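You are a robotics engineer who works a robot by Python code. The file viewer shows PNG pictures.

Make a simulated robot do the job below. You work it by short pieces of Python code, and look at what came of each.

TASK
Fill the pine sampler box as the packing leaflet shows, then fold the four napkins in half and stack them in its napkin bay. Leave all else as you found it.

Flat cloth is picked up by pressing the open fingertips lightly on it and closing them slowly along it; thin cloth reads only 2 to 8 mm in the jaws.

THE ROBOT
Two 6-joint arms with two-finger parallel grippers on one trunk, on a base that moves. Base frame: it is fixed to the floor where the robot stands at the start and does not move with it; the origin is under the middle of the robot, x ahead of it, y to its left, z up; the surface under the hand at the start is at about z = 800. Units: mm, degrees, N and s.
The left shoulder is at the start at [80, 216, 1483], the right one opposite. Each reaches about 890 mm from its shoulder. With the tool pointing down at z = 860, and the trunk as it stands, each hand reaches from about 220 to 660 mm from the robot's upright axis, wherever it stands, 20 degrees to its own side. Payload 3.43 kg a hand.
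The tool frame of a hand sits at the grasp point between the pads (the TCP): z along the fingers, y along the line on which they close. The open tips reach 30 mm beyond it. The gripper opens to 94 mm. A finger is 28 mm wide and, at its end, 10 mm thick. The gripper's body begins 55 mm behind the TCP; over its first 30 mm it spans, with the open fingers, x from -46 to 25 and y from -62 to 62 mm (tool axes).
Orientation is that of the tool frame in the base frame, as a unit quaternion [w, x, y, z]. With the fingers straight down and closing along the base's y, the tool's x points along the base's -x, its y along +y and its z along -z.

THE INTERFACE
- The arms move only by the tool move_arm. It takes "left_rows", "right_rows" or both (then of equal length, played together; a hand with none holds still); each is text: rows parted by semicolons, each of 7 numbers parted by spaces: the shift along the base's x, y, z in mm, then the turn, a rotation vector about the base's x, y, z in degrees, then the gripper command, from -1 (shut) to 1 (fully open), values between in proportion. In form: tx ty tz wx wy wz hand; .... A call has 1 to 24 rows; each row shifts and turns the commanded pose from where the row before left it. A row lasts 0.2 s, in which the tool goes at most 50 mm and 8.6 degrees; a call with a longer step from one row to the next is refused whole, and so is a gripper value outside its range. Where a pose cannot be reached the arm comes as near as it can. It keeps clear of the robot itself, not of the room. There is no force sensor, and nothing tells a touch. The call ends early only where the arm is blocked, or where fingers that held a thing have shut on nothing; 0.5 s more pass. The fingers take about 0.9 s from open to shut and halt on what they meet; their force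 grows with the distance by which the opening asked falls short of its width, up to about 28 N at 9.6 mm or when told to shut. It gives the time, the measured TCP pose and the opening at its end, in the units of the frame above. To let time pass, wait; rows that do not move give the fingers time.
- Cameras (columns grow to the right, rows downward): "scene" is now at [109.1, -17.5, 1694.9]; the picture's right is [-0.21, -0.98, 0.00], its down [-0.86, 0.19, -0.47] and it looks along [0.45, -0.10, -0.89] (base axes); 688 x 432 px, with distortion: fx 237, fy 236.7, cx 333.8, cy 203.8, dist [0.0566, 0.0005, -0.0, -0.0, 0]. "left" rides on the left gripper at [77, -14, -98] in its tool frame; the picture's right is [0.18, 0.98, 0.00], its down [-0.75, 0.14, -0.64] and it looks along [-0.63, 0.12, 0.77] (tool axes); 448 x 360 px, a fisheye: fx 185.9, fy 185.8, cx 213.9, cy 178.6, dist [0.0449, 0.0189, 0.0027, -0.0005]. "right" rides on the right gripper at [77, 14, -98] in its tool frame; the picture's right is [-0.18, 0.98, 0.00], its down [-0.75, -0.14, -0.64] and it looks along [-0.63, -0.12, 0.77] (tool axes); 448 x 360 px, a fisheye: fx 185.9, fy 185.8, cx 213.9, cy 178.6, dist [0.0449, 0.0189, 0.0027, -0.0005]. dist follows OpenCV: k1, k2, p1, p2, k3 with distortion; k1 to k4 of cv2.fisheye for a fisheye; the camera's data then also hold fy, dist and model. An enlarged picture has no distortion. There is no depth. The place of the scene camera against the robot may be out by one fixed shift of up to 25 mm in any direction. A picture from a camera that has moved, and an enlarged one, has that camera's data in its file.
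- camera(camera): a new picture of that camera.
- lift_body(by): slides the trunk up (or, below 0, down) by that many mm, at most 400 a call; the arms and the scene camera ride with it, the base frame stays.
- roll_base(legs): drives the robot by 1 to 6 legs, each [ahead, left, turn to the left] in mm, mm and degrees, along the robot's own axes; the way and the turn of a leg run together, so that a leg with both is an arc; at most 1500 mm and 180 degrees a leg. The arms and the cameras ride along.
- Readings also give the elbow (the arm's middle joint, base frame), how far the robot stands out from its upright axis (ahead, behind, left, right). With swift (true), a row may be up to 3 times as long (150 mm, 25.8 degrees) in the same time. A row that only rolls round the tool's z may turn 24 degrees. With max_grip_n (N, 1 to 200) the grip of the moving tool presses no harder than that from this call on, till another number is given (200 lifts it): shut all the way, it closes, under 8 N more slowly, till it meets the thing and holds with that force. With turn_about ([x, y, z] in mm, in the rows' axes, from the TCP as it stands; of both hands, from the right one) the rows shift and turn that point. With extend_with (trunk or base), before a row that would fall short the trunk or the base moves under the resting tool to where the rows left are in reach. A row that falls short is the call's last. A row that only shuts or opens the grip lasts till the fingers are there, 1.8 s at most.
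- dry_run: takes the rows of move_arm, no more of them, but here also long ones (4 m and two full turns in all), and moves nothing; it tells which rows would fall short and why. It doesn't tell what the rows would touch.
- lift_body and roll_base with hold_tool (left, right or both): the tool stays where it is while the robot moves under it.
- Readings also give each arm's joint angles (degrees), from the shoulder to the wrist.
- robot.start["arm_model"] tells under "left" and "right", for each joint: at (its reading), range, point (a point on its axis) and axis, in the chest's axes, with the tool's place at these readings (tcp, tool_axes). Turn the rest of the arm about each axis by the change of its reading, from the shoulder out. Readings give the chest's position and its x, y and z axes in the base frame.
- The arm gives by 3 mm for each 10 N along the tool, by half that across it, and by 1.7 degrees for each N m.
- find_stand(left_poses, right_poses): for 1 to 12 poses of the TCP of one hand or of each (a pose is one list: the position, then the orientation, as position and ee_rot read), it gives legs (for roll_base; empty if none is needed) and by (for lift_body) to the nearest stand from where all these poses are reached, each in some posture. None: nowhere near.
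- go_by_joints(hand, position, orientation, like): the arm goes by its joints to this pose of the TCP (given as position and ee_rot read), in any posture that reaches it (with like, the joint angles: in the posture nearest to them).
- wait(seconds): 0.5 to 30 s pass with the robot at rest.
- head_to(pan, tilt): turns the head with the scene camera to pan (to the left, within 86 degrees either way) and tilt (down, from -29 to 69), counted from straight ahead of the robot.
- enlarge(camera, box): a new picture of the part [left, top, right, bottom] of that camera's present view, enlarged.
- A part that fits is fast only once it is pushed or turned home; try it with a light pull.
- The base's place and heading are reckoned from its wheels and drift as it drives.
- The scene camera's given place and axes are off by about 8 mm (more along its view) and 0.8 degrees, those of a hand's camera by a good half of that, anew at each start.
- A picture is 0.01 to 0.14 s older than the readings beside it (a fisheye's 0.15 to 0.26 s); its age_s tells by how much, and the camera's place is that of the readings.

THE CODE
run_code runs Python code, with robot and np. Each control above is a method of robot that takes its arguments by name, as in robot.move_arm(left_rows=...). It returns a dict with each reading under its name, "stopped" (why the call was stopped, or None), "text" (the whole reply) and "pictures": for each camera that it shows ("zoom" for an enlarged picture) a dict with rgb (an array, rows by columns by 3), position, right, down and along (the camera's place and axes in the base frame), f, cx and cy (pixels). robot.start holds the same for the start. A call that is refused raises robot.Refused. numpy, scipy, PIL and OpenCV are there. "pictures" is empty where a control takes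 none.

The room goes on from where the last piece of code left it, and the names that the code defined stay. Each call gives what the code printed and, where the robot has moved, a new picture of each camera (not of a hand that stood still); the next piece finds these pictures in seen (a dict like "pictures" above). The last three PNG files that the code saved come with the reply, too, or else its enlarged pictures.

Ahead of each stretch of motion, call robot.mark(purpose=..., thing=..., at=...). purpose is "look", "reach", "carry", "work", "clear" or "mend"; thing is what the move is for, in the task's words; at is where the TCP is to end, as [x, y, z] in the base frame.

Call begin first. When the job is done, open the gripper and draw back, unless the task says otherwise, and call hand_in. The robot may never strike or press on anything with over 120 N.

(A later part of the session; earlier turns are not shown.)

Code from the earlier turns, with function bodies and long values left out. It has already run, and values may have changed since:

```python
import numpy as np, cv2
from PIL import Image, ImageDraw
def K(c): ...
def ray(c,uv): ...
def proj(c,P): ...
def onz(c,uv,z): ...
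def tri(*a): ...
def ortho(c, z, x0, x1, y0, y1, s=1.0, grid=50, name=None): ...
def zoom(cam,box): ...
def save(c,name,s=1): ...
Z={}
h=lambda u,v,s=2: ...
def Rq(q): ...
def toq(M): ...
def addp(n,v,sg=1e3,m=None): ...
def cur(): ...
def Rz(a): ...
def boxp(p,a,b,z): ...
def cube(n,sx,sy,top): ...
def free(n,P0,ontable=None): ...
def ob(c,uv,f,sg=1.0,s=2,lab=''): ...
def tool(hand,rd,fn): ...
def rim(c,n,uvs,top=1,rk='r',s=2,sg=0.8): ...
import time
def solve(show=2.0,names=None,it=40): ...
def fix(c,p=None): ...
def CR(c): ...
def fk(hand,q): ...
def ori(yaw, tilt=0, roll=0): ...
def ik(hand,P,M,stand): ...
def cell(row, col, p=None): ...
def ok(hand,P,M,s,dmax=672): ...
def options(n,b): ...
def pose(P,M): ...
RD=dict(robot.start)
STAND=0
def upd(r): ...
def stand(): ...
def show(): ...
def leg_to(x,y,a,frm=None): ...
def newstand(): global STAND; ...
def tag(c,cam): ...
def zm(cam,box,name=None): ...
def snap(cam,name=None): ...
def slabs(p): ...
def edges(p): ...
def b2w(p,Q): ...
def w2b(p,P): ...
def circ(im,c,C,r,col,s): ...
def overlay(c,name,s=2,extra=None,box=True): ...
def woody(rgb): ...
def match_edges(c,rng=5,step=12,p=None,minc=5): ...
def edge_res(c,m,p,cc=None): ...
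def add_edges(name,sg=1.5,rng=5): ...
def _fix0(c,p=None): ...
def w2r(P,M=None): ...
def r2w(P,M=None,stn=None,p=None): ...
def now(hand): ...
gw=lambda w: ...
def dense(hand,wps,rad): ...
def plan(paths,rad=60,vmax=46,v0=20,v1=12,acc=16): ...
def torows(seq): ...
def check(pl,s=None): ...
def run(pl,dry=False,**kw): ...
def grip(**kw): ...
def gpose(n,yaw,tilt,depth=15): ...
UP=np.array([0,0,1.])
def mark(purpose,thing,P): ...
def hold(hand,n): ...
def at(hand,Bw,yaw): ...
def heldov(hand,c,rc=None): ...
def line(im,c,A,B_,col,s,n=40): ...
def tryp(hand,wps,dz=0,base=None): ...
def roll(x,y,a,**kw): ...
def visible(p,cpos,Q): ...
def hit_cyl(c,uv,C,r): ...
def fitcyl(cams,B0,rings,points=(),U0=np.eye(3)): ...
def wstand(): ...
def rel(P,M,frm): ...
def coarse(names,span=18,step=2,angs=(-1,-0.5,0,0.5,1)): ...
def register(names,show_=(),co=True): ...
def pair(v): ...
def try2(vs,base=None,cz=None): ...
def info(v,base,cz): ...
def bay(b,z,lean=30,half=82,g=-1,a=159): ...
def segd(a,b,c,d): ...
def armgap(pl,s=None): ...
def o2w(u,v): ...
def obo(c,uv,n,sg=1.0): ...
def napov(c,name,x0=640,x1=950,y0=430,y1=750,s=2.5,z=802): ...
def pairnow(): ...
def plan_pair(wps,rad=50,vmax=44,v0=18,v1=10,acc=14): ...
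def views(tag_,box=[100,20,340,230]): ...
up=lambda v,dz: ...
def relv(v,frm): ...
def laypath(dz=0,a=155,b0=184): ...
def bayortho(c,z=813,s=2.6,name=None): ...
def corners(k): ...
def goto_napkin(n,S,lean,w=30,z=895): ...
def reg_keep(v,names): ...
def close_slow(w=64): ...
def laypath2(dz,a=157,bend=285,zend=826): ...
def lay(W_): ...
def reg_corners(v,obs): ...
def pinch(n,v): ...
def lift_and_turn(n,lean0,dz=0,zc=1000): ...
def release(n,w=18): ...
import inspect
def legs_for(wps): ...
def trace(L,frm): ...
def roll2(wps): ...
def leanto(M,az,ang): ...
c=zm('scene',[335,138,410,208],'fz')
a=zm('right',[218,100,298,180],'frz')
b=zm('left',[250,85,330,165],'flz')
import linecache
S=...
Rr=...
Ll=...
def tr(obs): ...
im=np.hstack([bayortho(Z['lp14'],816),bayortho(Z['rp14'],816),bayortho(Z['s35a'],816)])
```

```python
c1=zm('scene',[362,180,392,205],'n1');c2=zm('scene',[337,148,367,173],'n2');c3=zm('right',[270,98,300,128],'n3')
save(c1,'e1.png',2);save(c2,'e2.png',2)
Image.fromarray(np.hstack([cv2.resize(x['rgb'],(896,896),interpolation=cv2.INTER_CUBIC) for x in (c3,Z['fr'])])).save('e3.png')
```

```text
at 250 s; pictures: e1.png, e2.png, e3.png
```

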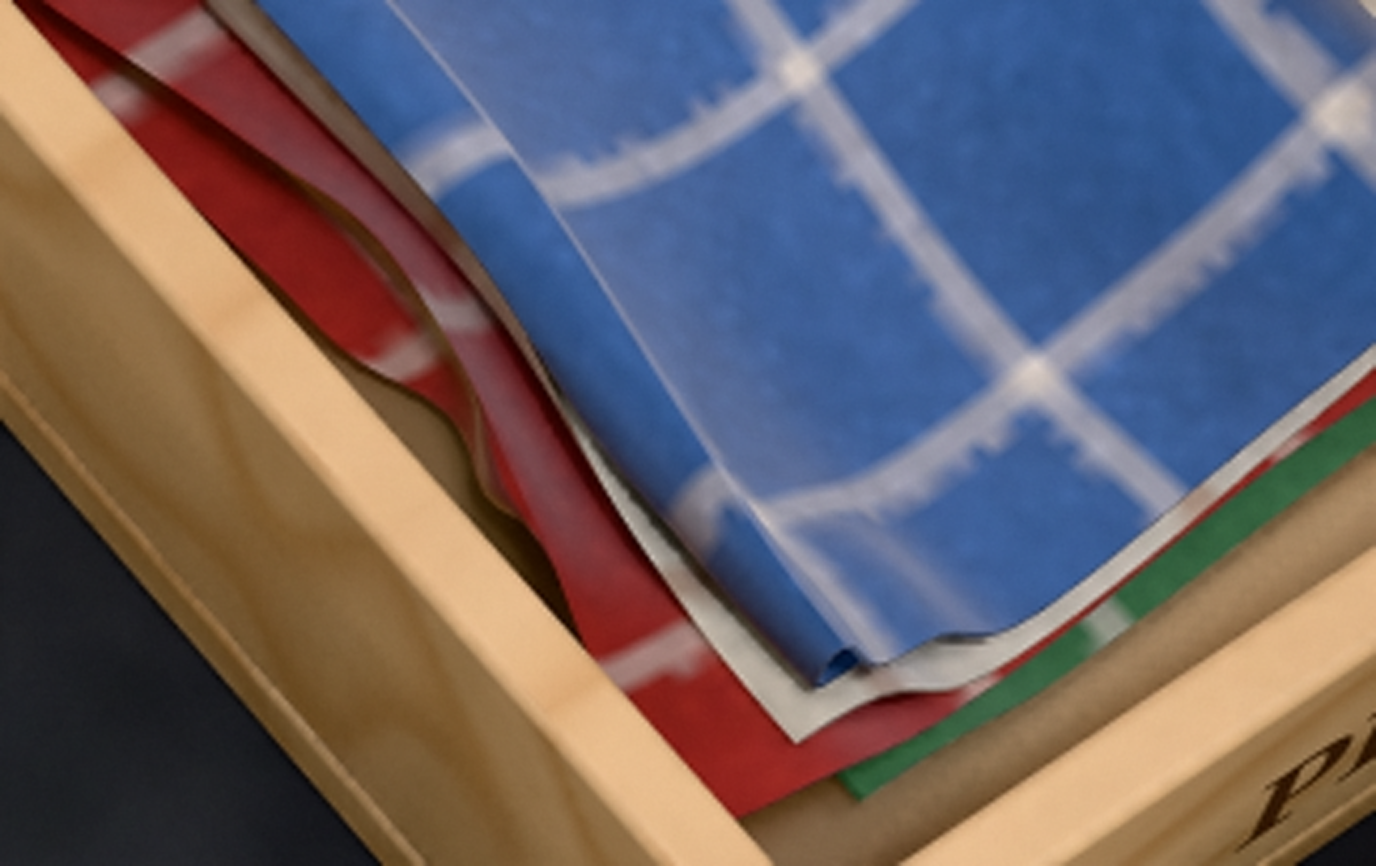

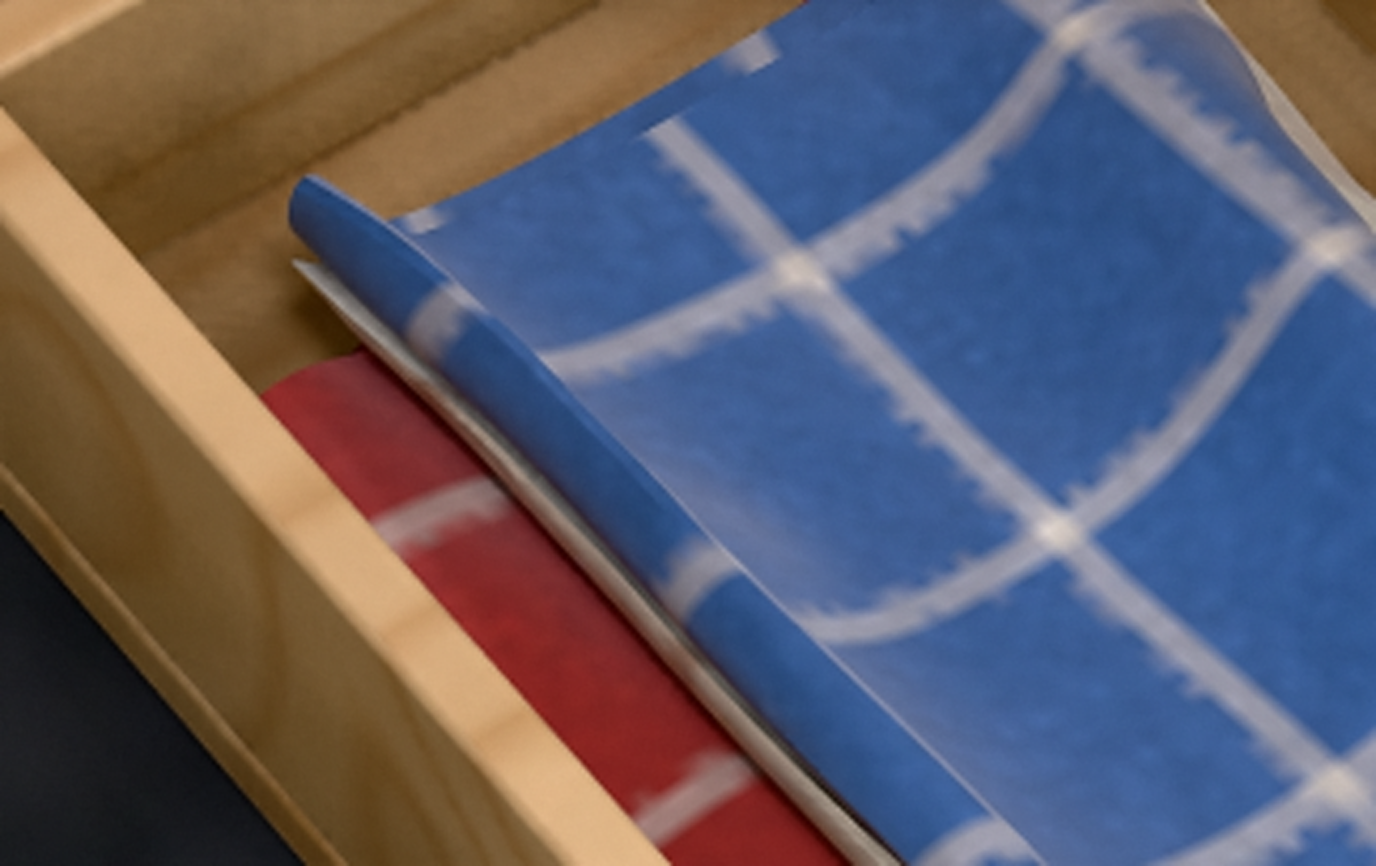

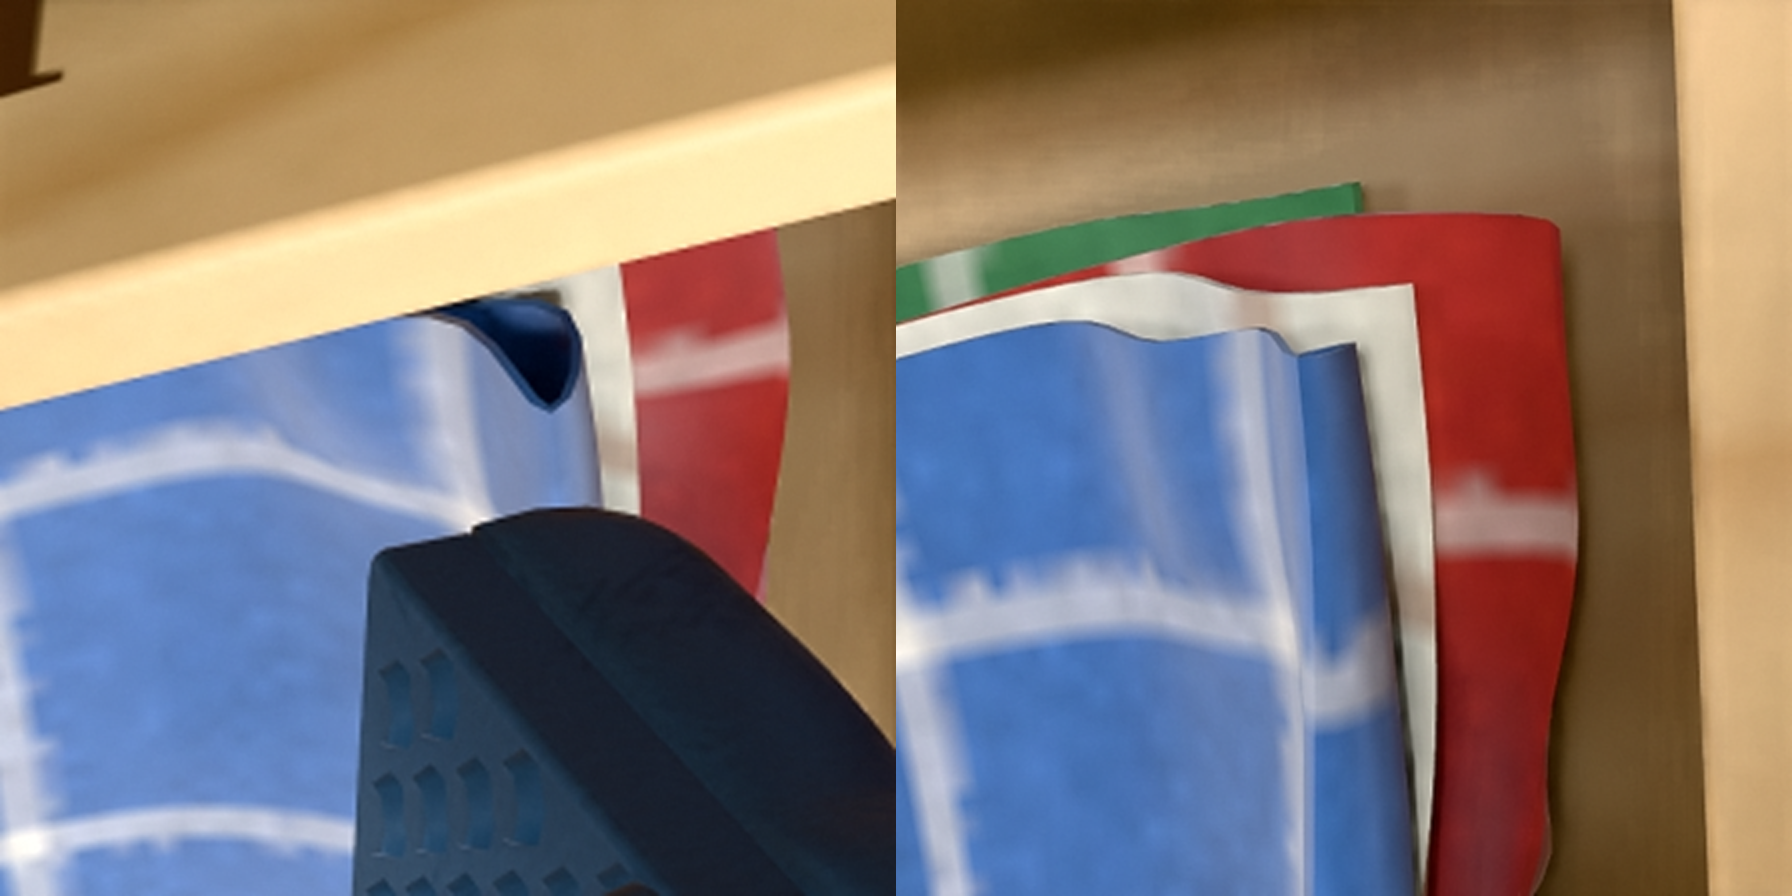

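```python
def T(name,*obs):
    X,e=tr([(Z[k],np.array(uv)/2) for k,uv in obs]);print(name,w2b(cur(),X)[:2].round(1),round(X[2],1),round(e,1))
print(Z['fr']['rgb'].shape,Z['n3']['rgb'].shape)
T('u125 near',('n1',(880,657)),('fr',(354,328)),('n3',(435,318)))
T('crest near',('n1',(850,648)),('fr',(404,354)),('n3',(552,410)))
T('base near',('n1',(818,686)),('fr',(458,345)),('n3',(575,320)))
T('cream near',('n1',(797,742)),('fr',(517,284)))
T('u125 r5',('n1',(772,515)),('fr',(385,625)),('n3',(470,515)))
T('crest r5',('n1',(722,478)),('fr',(412,695)))
T('u75 near',('n1',(1168,505)),('n3',(0,0))) if 0 else None
s=896/760
T('crest far',('n2',(312,176)),('fl',(388*s,268*s)))
T('base far',('n2',(292,215)),('fl',(345*s,210*s)))
T('cream far',('n2',(294,260)),('fl',(308*s,258*s)))
T('u175 far',('n2',(420,213)),('fl',(503*s,209*s)))
T('crest r1',('n2',(455,290)),('fl',(392*s,590*s)))
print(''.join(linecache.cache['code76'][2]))
```

```text
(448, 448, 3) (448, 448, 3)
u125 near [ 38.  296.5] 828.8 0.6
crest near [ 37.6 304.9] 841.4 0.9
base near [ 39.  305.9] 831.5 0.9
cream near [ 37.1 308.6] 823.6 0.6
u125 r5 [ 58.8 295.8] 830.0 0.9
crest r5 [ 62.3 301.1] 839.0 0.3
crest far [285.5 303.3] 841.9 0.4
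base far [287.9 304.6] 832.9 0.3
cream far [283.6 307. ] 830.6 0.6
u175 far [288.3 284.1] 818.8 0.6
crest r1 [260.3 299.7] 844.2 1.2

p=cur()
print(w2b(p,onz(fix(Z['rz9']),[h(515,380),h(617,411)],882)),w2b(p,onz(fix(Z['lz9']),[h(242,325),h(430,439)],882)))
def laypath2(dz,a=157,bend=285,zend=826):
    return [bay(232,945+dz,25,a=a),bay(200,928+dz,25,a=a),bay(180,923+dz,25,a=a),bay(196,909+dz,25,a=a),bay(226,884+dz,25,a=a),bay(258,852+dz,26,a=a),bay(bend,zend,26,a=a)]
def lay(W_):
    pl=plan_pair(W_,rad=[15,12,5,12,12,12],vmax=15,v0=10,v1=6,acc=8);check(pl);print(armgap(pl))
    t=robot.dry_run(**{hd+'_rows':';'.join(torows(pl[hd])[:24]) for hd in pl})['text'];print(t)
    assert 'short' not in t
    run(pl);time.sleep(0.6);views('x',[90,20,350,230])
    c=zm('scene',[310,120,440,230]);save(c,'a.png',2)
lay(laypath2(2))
at 250 s; pictures: none, as the robot has not moved
```

```python
HF=74
V=[bay(300,935,22,half=100,g=gw(20),a=150),bay(262,875,13,half=HF,a=158),bay(253,835,7,half=HF,a=158),bay(252,814.5,5,half=HF,a=158)]
W={hd:[pair(v)[hd] for v in V] for hd in ('left','right')}
pl=plan(W,rad=40,vmax=40,v0=14,v1=3,acc=10);check(pl);print(armgap(pl))
t=robot.dry_run(**{hd+'_rows':';'.join(torows(pl[hd])[:24]) for hd in pl})['text'];print(t)
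for hd in pl: print(hd,[(w2b(cur(),P+30*M[:,2])+[0,0,800.8]).round().tolist()+[round(g,1)] for P,M,g in pl[hd]])
```

```text
left 13 rows dmax 671 elbow low [ 431.2  457.3 1001.5] qmin [  -7.2    2.2    0.    34.6    2.5 -108.3 -133.6] qmax [  15.    45.9    0.   129.5   12.5  -76.2 -119.7]
right 13 rows dmax 637 elbow low [  90.2  193.8 1000.5] qmin [ -33.7    1.     0.    55.4  -20.1 -107.7  -28.1] qmax [-18.3  34.7   0.  129.5  -4.4 -87.7 -23.2]
128
every row is in reach
left [[230.0, 505.0, 973.0, np.float64(1.0)], [232.0, 493.0, 971.0, np.float64(0.9)], [234.0, 471.0, 966.0, np.float64(0.7)], [237.0, 439.0, 961.0, np.float64(0.5)], [240.0, 400.0, 953.0, np.float64(0.2)], [244.0, 361.0, 946.0, np.float64(-0.1)], [247.0, 323.0, 938.0, np.float64(-0.4)], [244.0, 291.0, 918.0, np.float64(-0.7)], [237.0, 273.0, 891.0, np.float64(-0.9)], [233.0, 261.0, 867.0, np.float64(-1.0)], [232.0, 256.0, 846.0, np.float64(-1.0)], [232.0, 253.0, 830.0, np.float64(-1.0)], [232.0, 252.0, 819.0, np.float64(-1.0)], [232.0, 252.0, 815.0, np.float64(-1.0)]]
right [[-75.0, 269.0, 975.0, np.float64(1.0)], [-67.0, 271.0, 972.0, np.float64(0.9)], [-54.0, 274.0, 968.0, np.float64(0.7)], [-34.0, 279.0, 961.0, np.float64(0.5)], [-11.0, 285.0, 954.0, np.float64(0.2)], [13.0, 291.0, 946.0, np.float64(-0.1)], [35.0, 294.0, 937.0, np.float64(-0.4)], [59.0, 288.0, 917.0, np.float64(-0.7)], [74.0, 273.0, 891.0, np.float64(-0.9)], [83.0, 261.0, 867.0, np.float64(-1.0)], [84.0, 256.0, 846.0, np.float64(-1.0)], [84.0, 253.0, 830.0, np.float64(-1.0)], [84.0, 252.0, 819.0, np.float64(-1.0)], [84.0, 252.0, 815.0, np.float64(-1.0)]]
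at 250 s; pictures: scene
```

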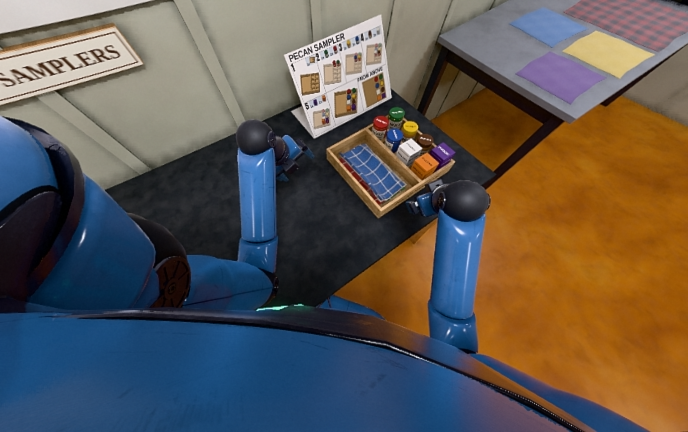

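```python
mark('mend','blue napkin',np.array(V[-1][:3])+30*UP);run(pl);time.sleep(0.6)
print(pairnow(),w2b(cur(),pairnow()[:3]))
views('s0',[130,30,320,200])
Image.fromarray(np.hstack([bayortho(snap('left','sL0'),816),bayortho(snap('right','sR0'),816)])).save('b.png')
```

```text
left at [726.6 -10.7 845.2] err [-0.5 -0.2  0.8] rot [-0.  -0.3 -0.2] w 0.0
right at [580.  -21.8 845.2] err [ 0.5 -0.2  0.8] rot [-0.2 -0.  -0.1] w 0.0
[653.5 -18.9 815.3 -85.6   5.1  73.6  -1. ] [158.  251.8  14.5]
at 254 s; pictures: scene, right, left, h.png, b.png
```

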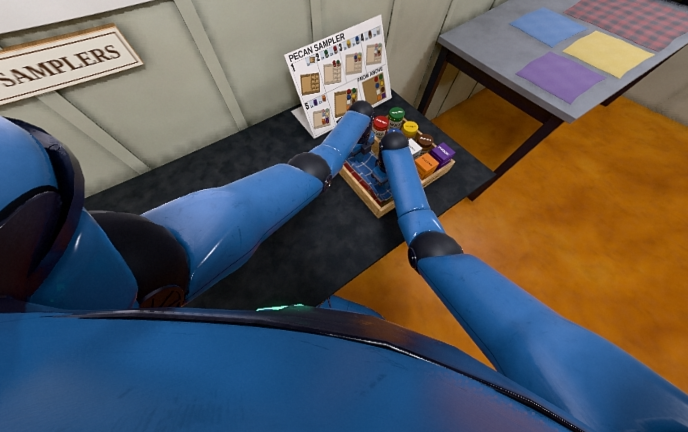

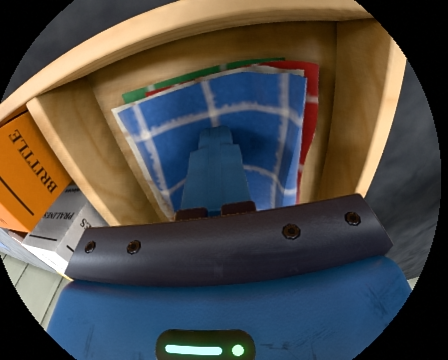

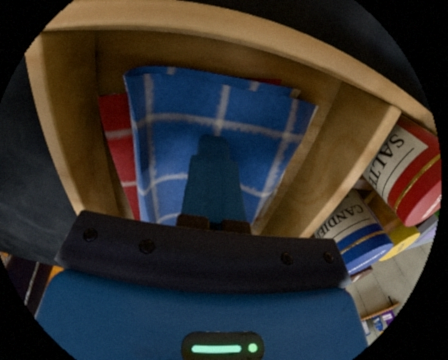

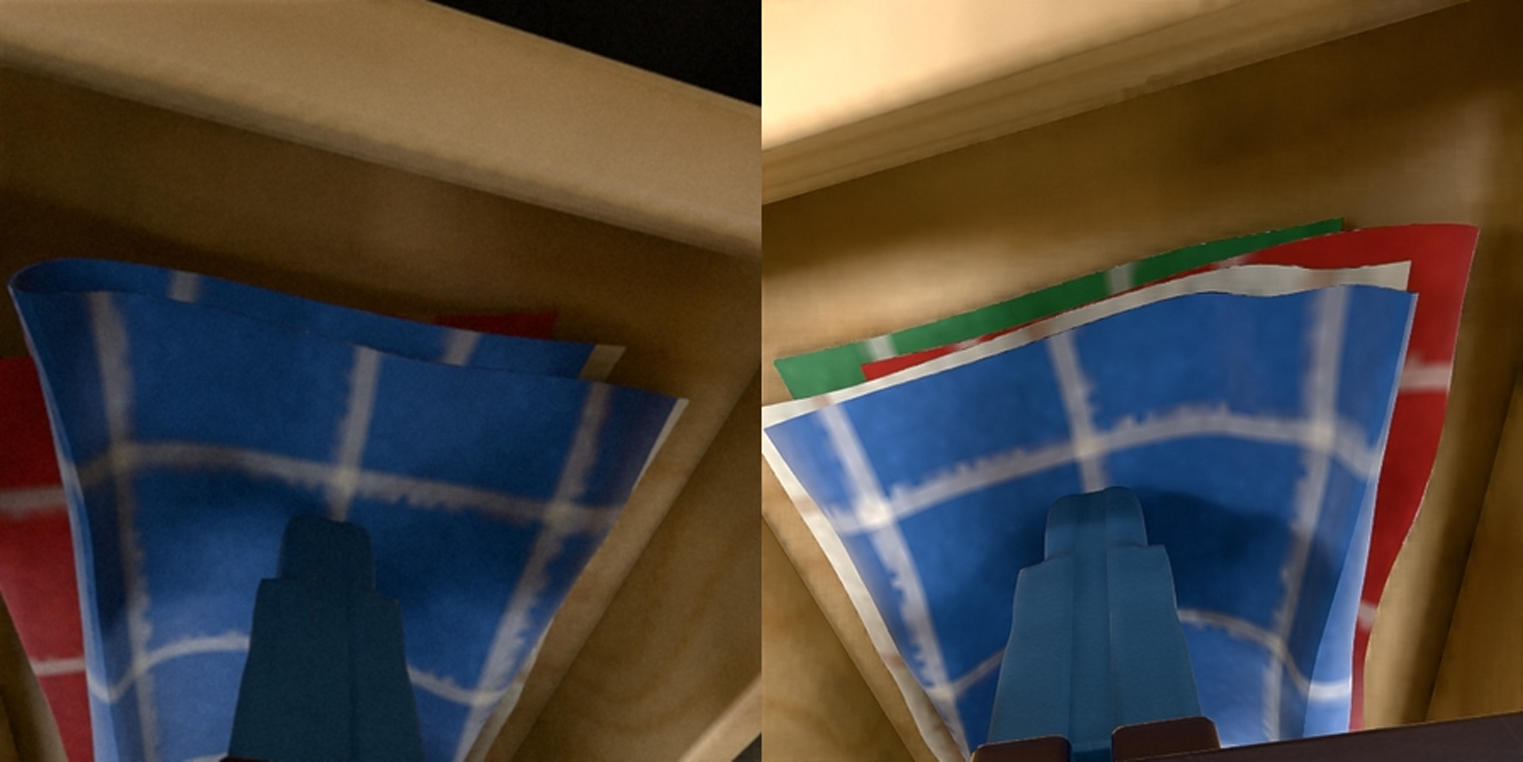

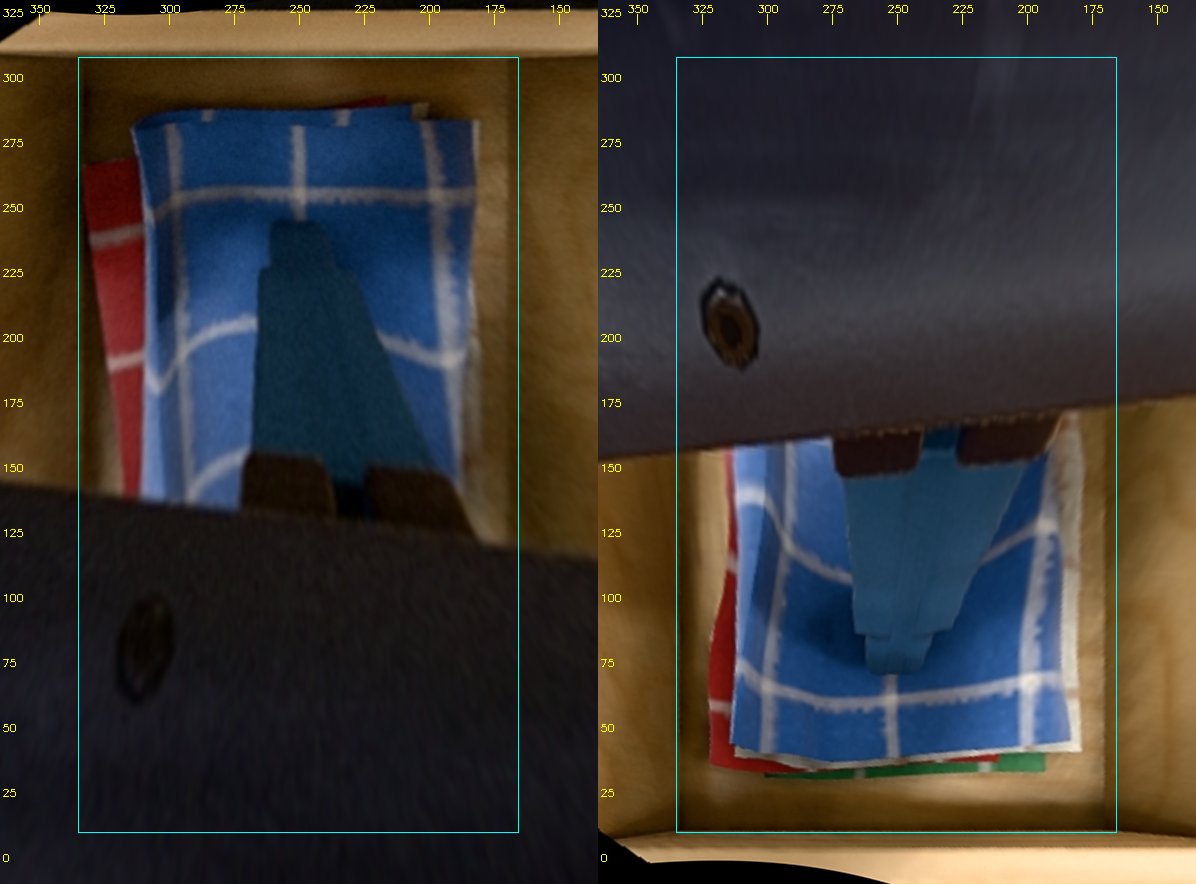

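```python
def stroke(steps):
    e=Rz(cur()['yaw']-cur()[f'st{STAND}_a'])@[0,1,0]
    rows=';'.join(f'{e[0]*d:.2f} {e[1]*d:.2f} {dz:.2f} 0 0 0 -1' for d,dz in steps)
    r=upd(robot.move_arm(left_rows=rows,right_rows=rows));time.sleep(0.5)
    print(RD['left_position'],RD['right_position'],pairnow(),w2b(cur(),pairnow()[:3]))
print(w2b(cur(),pairnow()[:3]+Rz(cur()['yaw'])@[0,12,0]))
mark('work','blue napkin',np.array(bay(264,844.5,a=158)[:3]))
stroke([(3,-0.2),(4.5,0),(4.5,0)])
views('s1',[130,30,320,200])
Image.fromarray(np.hstack([bayortho(snap('left','sL1'),816),bayortho(snap('right','sR1'),816)])).save('b.png')
```

```text
[158.  263.8  14.5]
[700.4, -23.8, 845.2] [553.5, -31.1, 844.9] [652.8  -7.  815.2 -85.2   5.2  73.6  -1. ] [158.2 263.7  14.4]
at 255 s; pictures: scene, right, left, h.png, b.png
```

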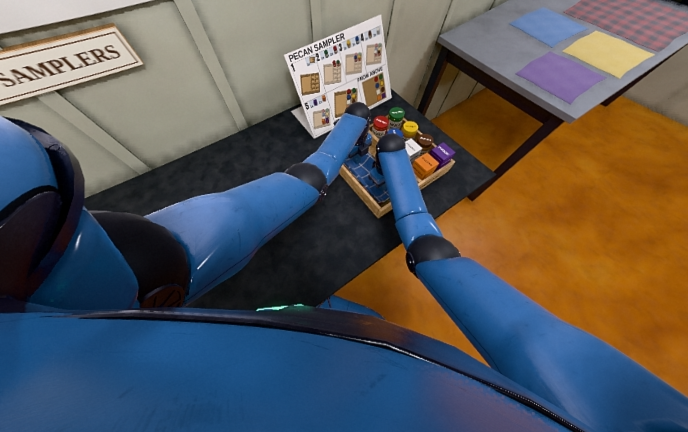

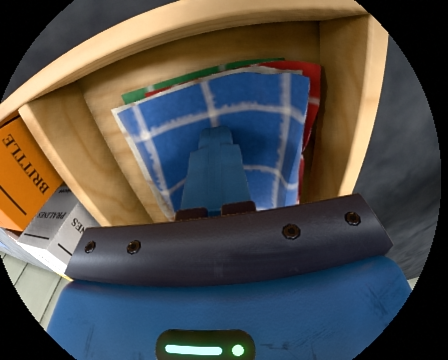

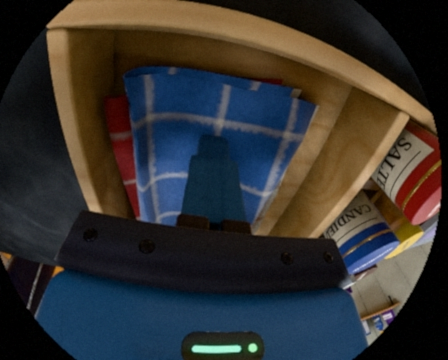

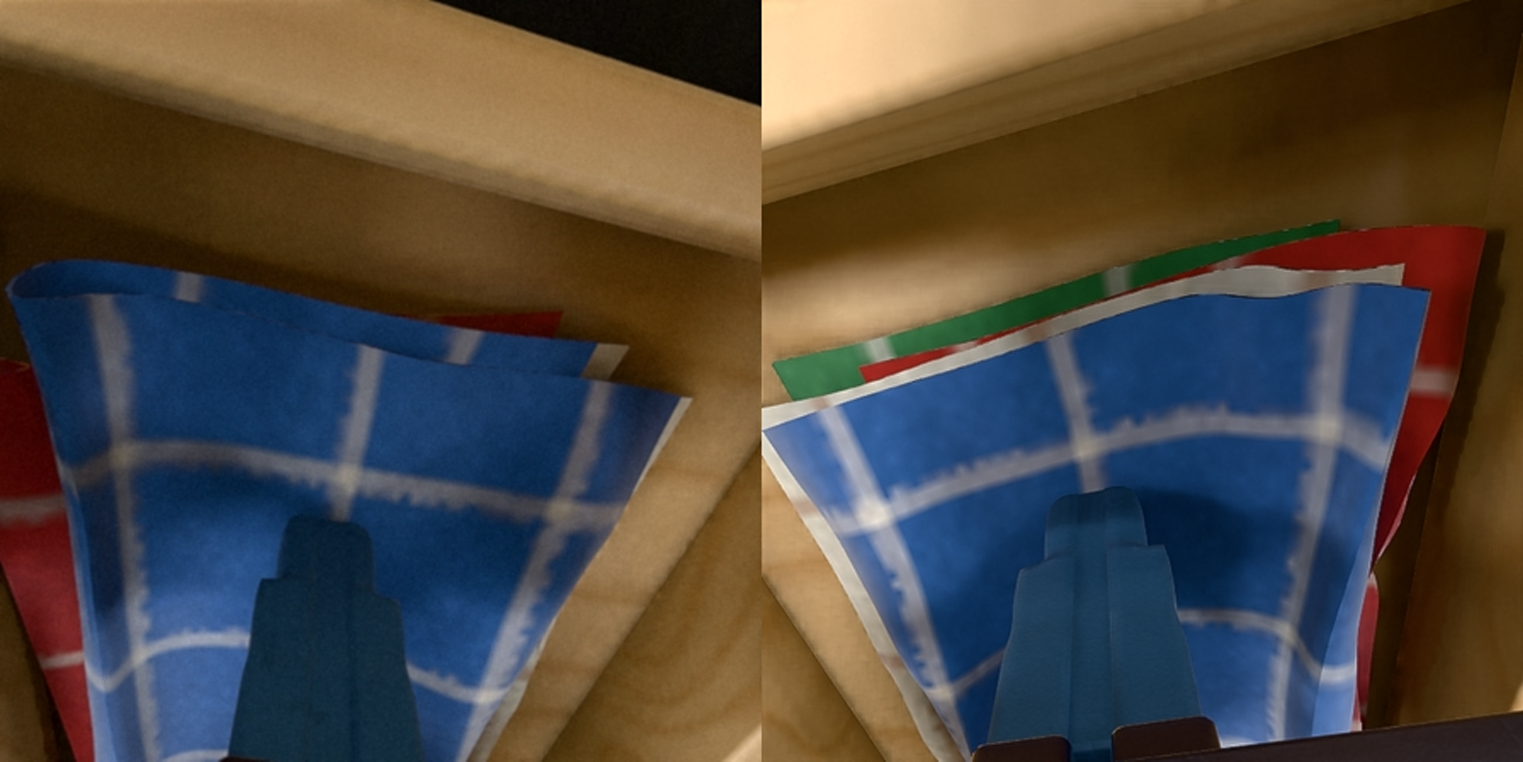

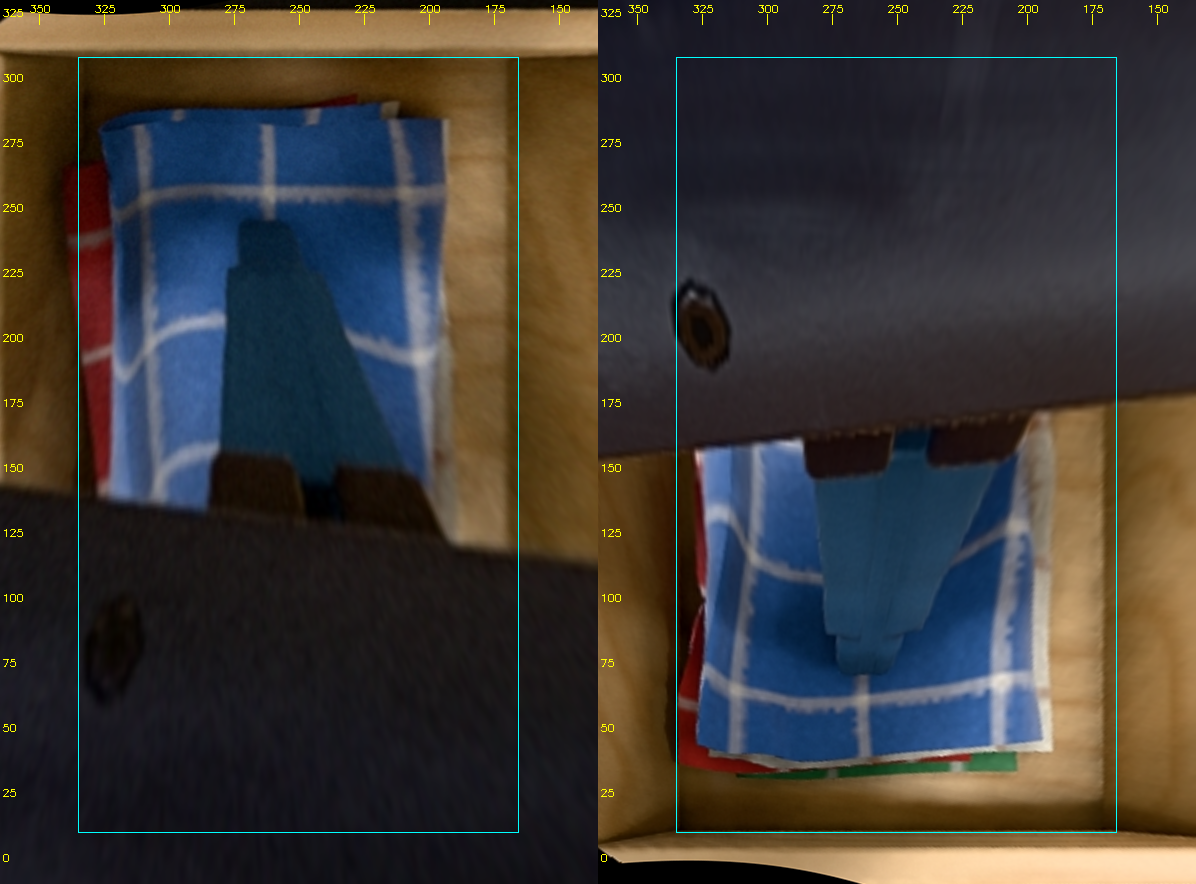

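```python
def T2(name,*obs):
    X,e=tr([(Z[k],np.array(uv)/s_) for k,uv,s_ in obs]);print(name,w2b(cur(),X)[:2].round(1),round(X[2],1),round(e,1))
T2('crest r4',('n1',(500,140),2),('rs0',(1350-762,690),1.7))
T2('u125 r4',('n1',(550,192),2),('rs0',(1282-762,652),1.7))
T2('crest r2',('n2',(725,560),2),('ls0',(96,695),1.7))
T2('u125 r2',('n2',(800,622),2),('ls0',(140,662),1.7))
T2('crest r1',('n2',(455,290),2),('ls0',(68,482),1.7))
T2('u125 r1',('n2',(535,362),2),('ls0',(120,457),1.7))
T2('crest r5',('n1',(722,478),2),('rs0',(1374-762,465),1.7))
T2('red r1',('n2',(385,535),2),('ls0',(0,500),1.7))
T2('red r5',('n1',(610,675),2),('rs0',(1445-762,377),1.7))
# heights from b known along the fold (b=306) in the scene pictures
def atb(k,uv,b):
    cc=fix(Z[k]);d=ray(cc,np.array(uv)/2)[0];o=np.array(cc['position']);p0=w2b(cur(),o);p1=w2b(cur(),o+d);t=(b-p0[1])/(p1[1]-p0[1]);X=o+t*d;return w2b(cur(),X)[0].round(1),X[2].round(1)
for nm,k,uv in [('base r4','n1',(425,190)),('base r5','n1',(690,540)),('base r2','n2',(675,608)),('base r1','n2',(425,350)),('cream r2','n2',(690,660)),('cream r1','n2',(420,385)),('cream r5','n1',(672,590))]:
    print(nm,[atb(k,uv,b) for b in (300,303,306)])
```

```text
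crest r4 [104.6 300.1] 851.6 0.5
u125 r4 [104.  290.7] 836.6 1.5
crest r2 [209.8 298.7] 844.0 0.3
u125 r2 [206.1 290.8] 829.2 1.7
crest r1 [259.8 300.3] 843.9 0.7
u125 r1 [256.7 293.1] 828.0 2.0
crest r5 [ 61.6 302.4] 842.4 0.7
red r1 [245.5 319.5] 825.9 1.4
red r5 [ 56.4 319. ] 822.3 0.9
base r4 [(np.float64(113.7), np.float64(830.1)), (np.float64(111.2), np.float64(836.2)), (np.float64(108.7), np.float64(842.2))]
base r5 [(np.float64(64.2), np.float64(820.7)), (np.float64(62.1), np.float64(826.9)), (np.float64(60.0), np.float64(833.1))]
base r2 [(np.float64(215.9), np.float64(829.0)), (np.float64(212.6), np.float64(835.1)), (np.float64(209.2), np.float64(841.1))]
base r1 [(np.float64(266.5), np.float64(825.3)), (np.float64(262.7), np.float64(831.4)), (np.float64(258.9), np.float64(837.6))]
cream r2 [(np.float64(212.3), np.float64(822.6)), (np.float64(208.9), np.float64(828.8)), (np.float64(205.6), np.float64(834.9))]
cream r1 [(np.float64(267.1), np.float64(817.8)), (np.float64(263.3), np.float64(824.0)), (np.float64(259.6), np.float64(830.2))]
cream r5 [(np.float64(64.4), np.float64(808.7)), (np.float64(62.3), np.float64(815.0)), (np.float64(60.2), np.float64(821.2))]
at 255 s; pictures: none, as the robot has not moved
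```

```python
mark('mend','napkins',np.array(bay(245,844.5,a=158)[:3]))
stroke([(-4,0),(-6,0),(-6,0),(-3,0)])
Image.fromarray(np.hstack([bayortho(snap('left','sL2'),816),bayortho(snap('right','sR2'),816)])).save('a.png')
mark('work','blue napkin',np.array(bay(293,864,a=158)[:3]))
stroke([(0,6),(5,9),(11,4.5),(10,0.2),(8,0),(7,0),(7,0)])
views('s3',[130,30,320,200])
Image.fromarray(np.hstack([bayortho(snap('left','sL3'),816),bayortho(snap('right','sR3'),816)])).save('b.png')
```

```text
[701.4, -43.7, 845.0] [554.1, -48.6, 844.9] [654.2 -25.6 815.1 -86.2   5.   73.7  -1. ] [158.2 245.   14.3]
[700.0, 4.1, 863.8] [552.2, -1.6, 863.6] [651.   21.7 833.8 -85.8   5.1  74.   -1. ] [158.5 292.4  33. ]
at 259 s; pictures: scene, right, left, a.png, h.png, b.png
```

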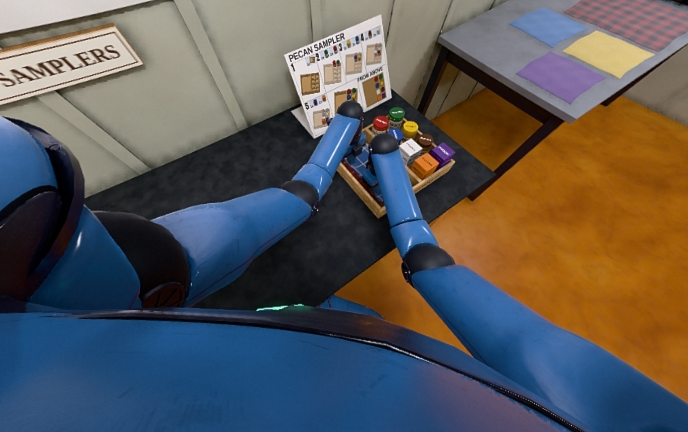

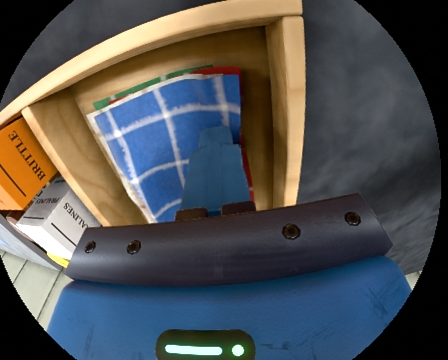

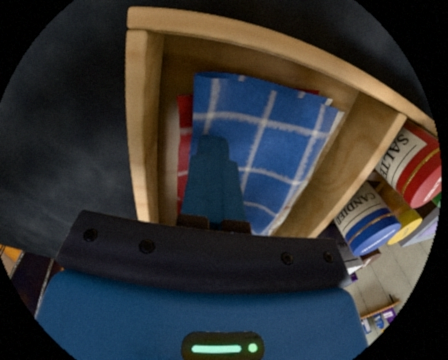

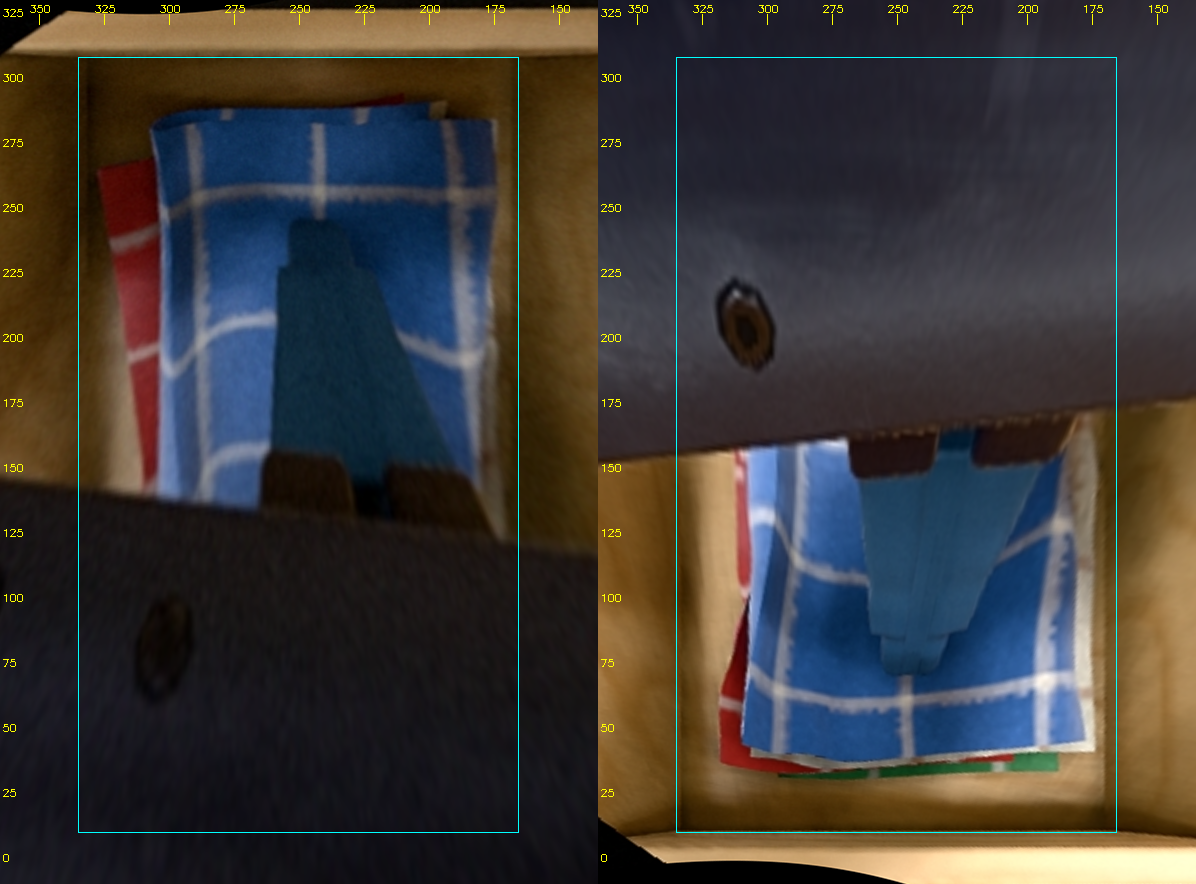

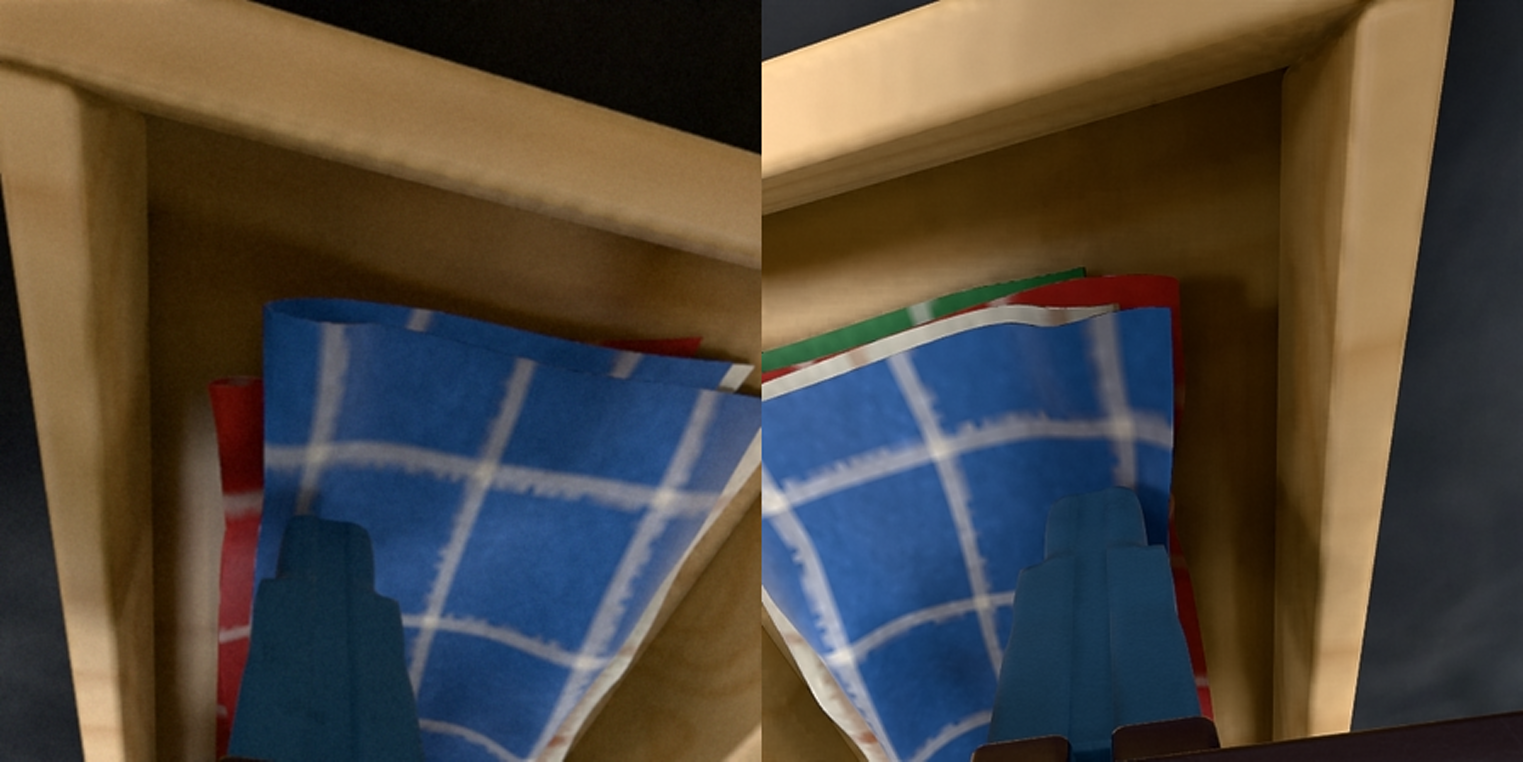

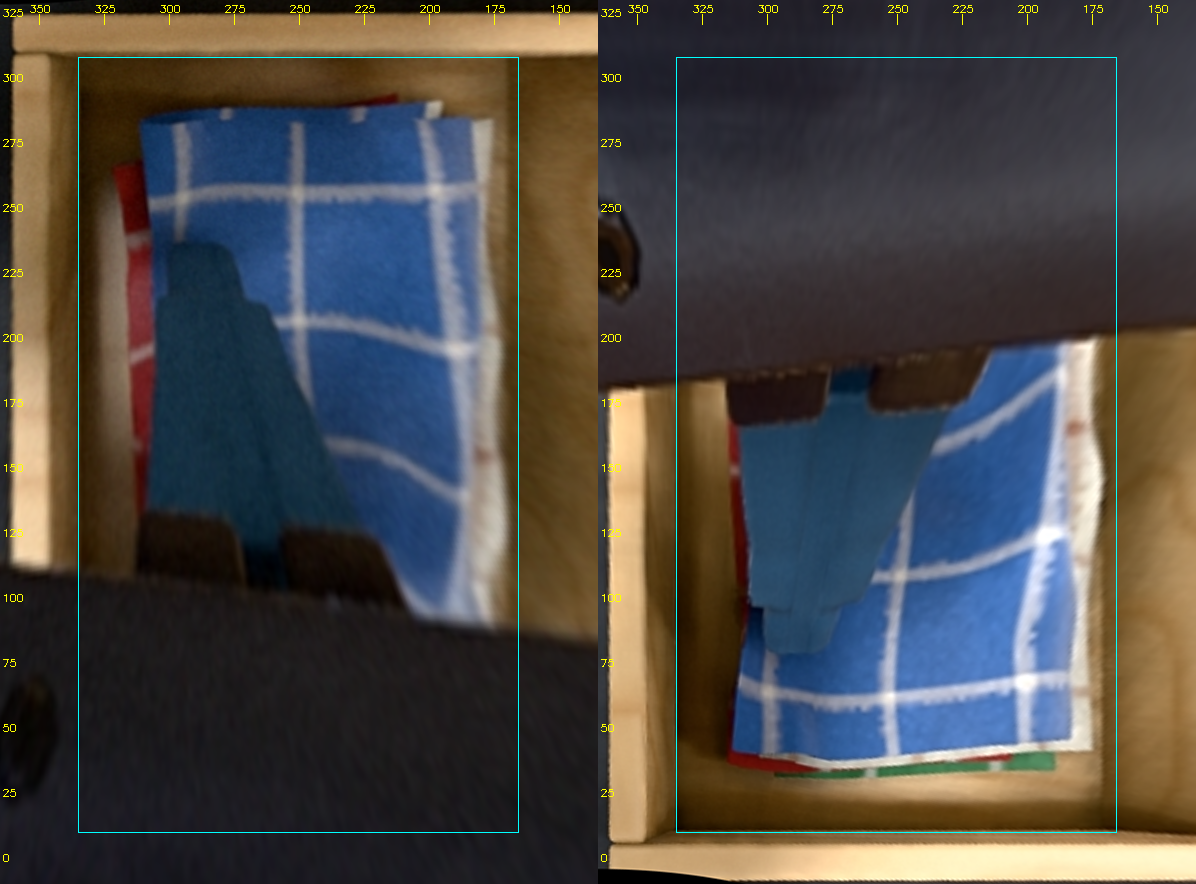

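```python
mark('work','blue napkin',np.array(bay(309.5,861.5,a=158)[:3]))
stroke([(4,-0.6),(5,-0.7),(5,-0.7),(3,-0.4)])
views('s4',[150,30,340,200])
Image.fromarray(np.hstack([bayortho(snap('left','sL4'),816),bayortho(snap('right','sR4'),816)])).save('b.png')
```

```text
[699.2, 20.9, 861.4] [551.6, 14.9, 861.7] [649.7  38.3 831.7 -85.7   5.1  73.9  -1. ] [158.5 309.1  30.9]
at 260 s; pictures: scene, right, left, h.png, b.png
```

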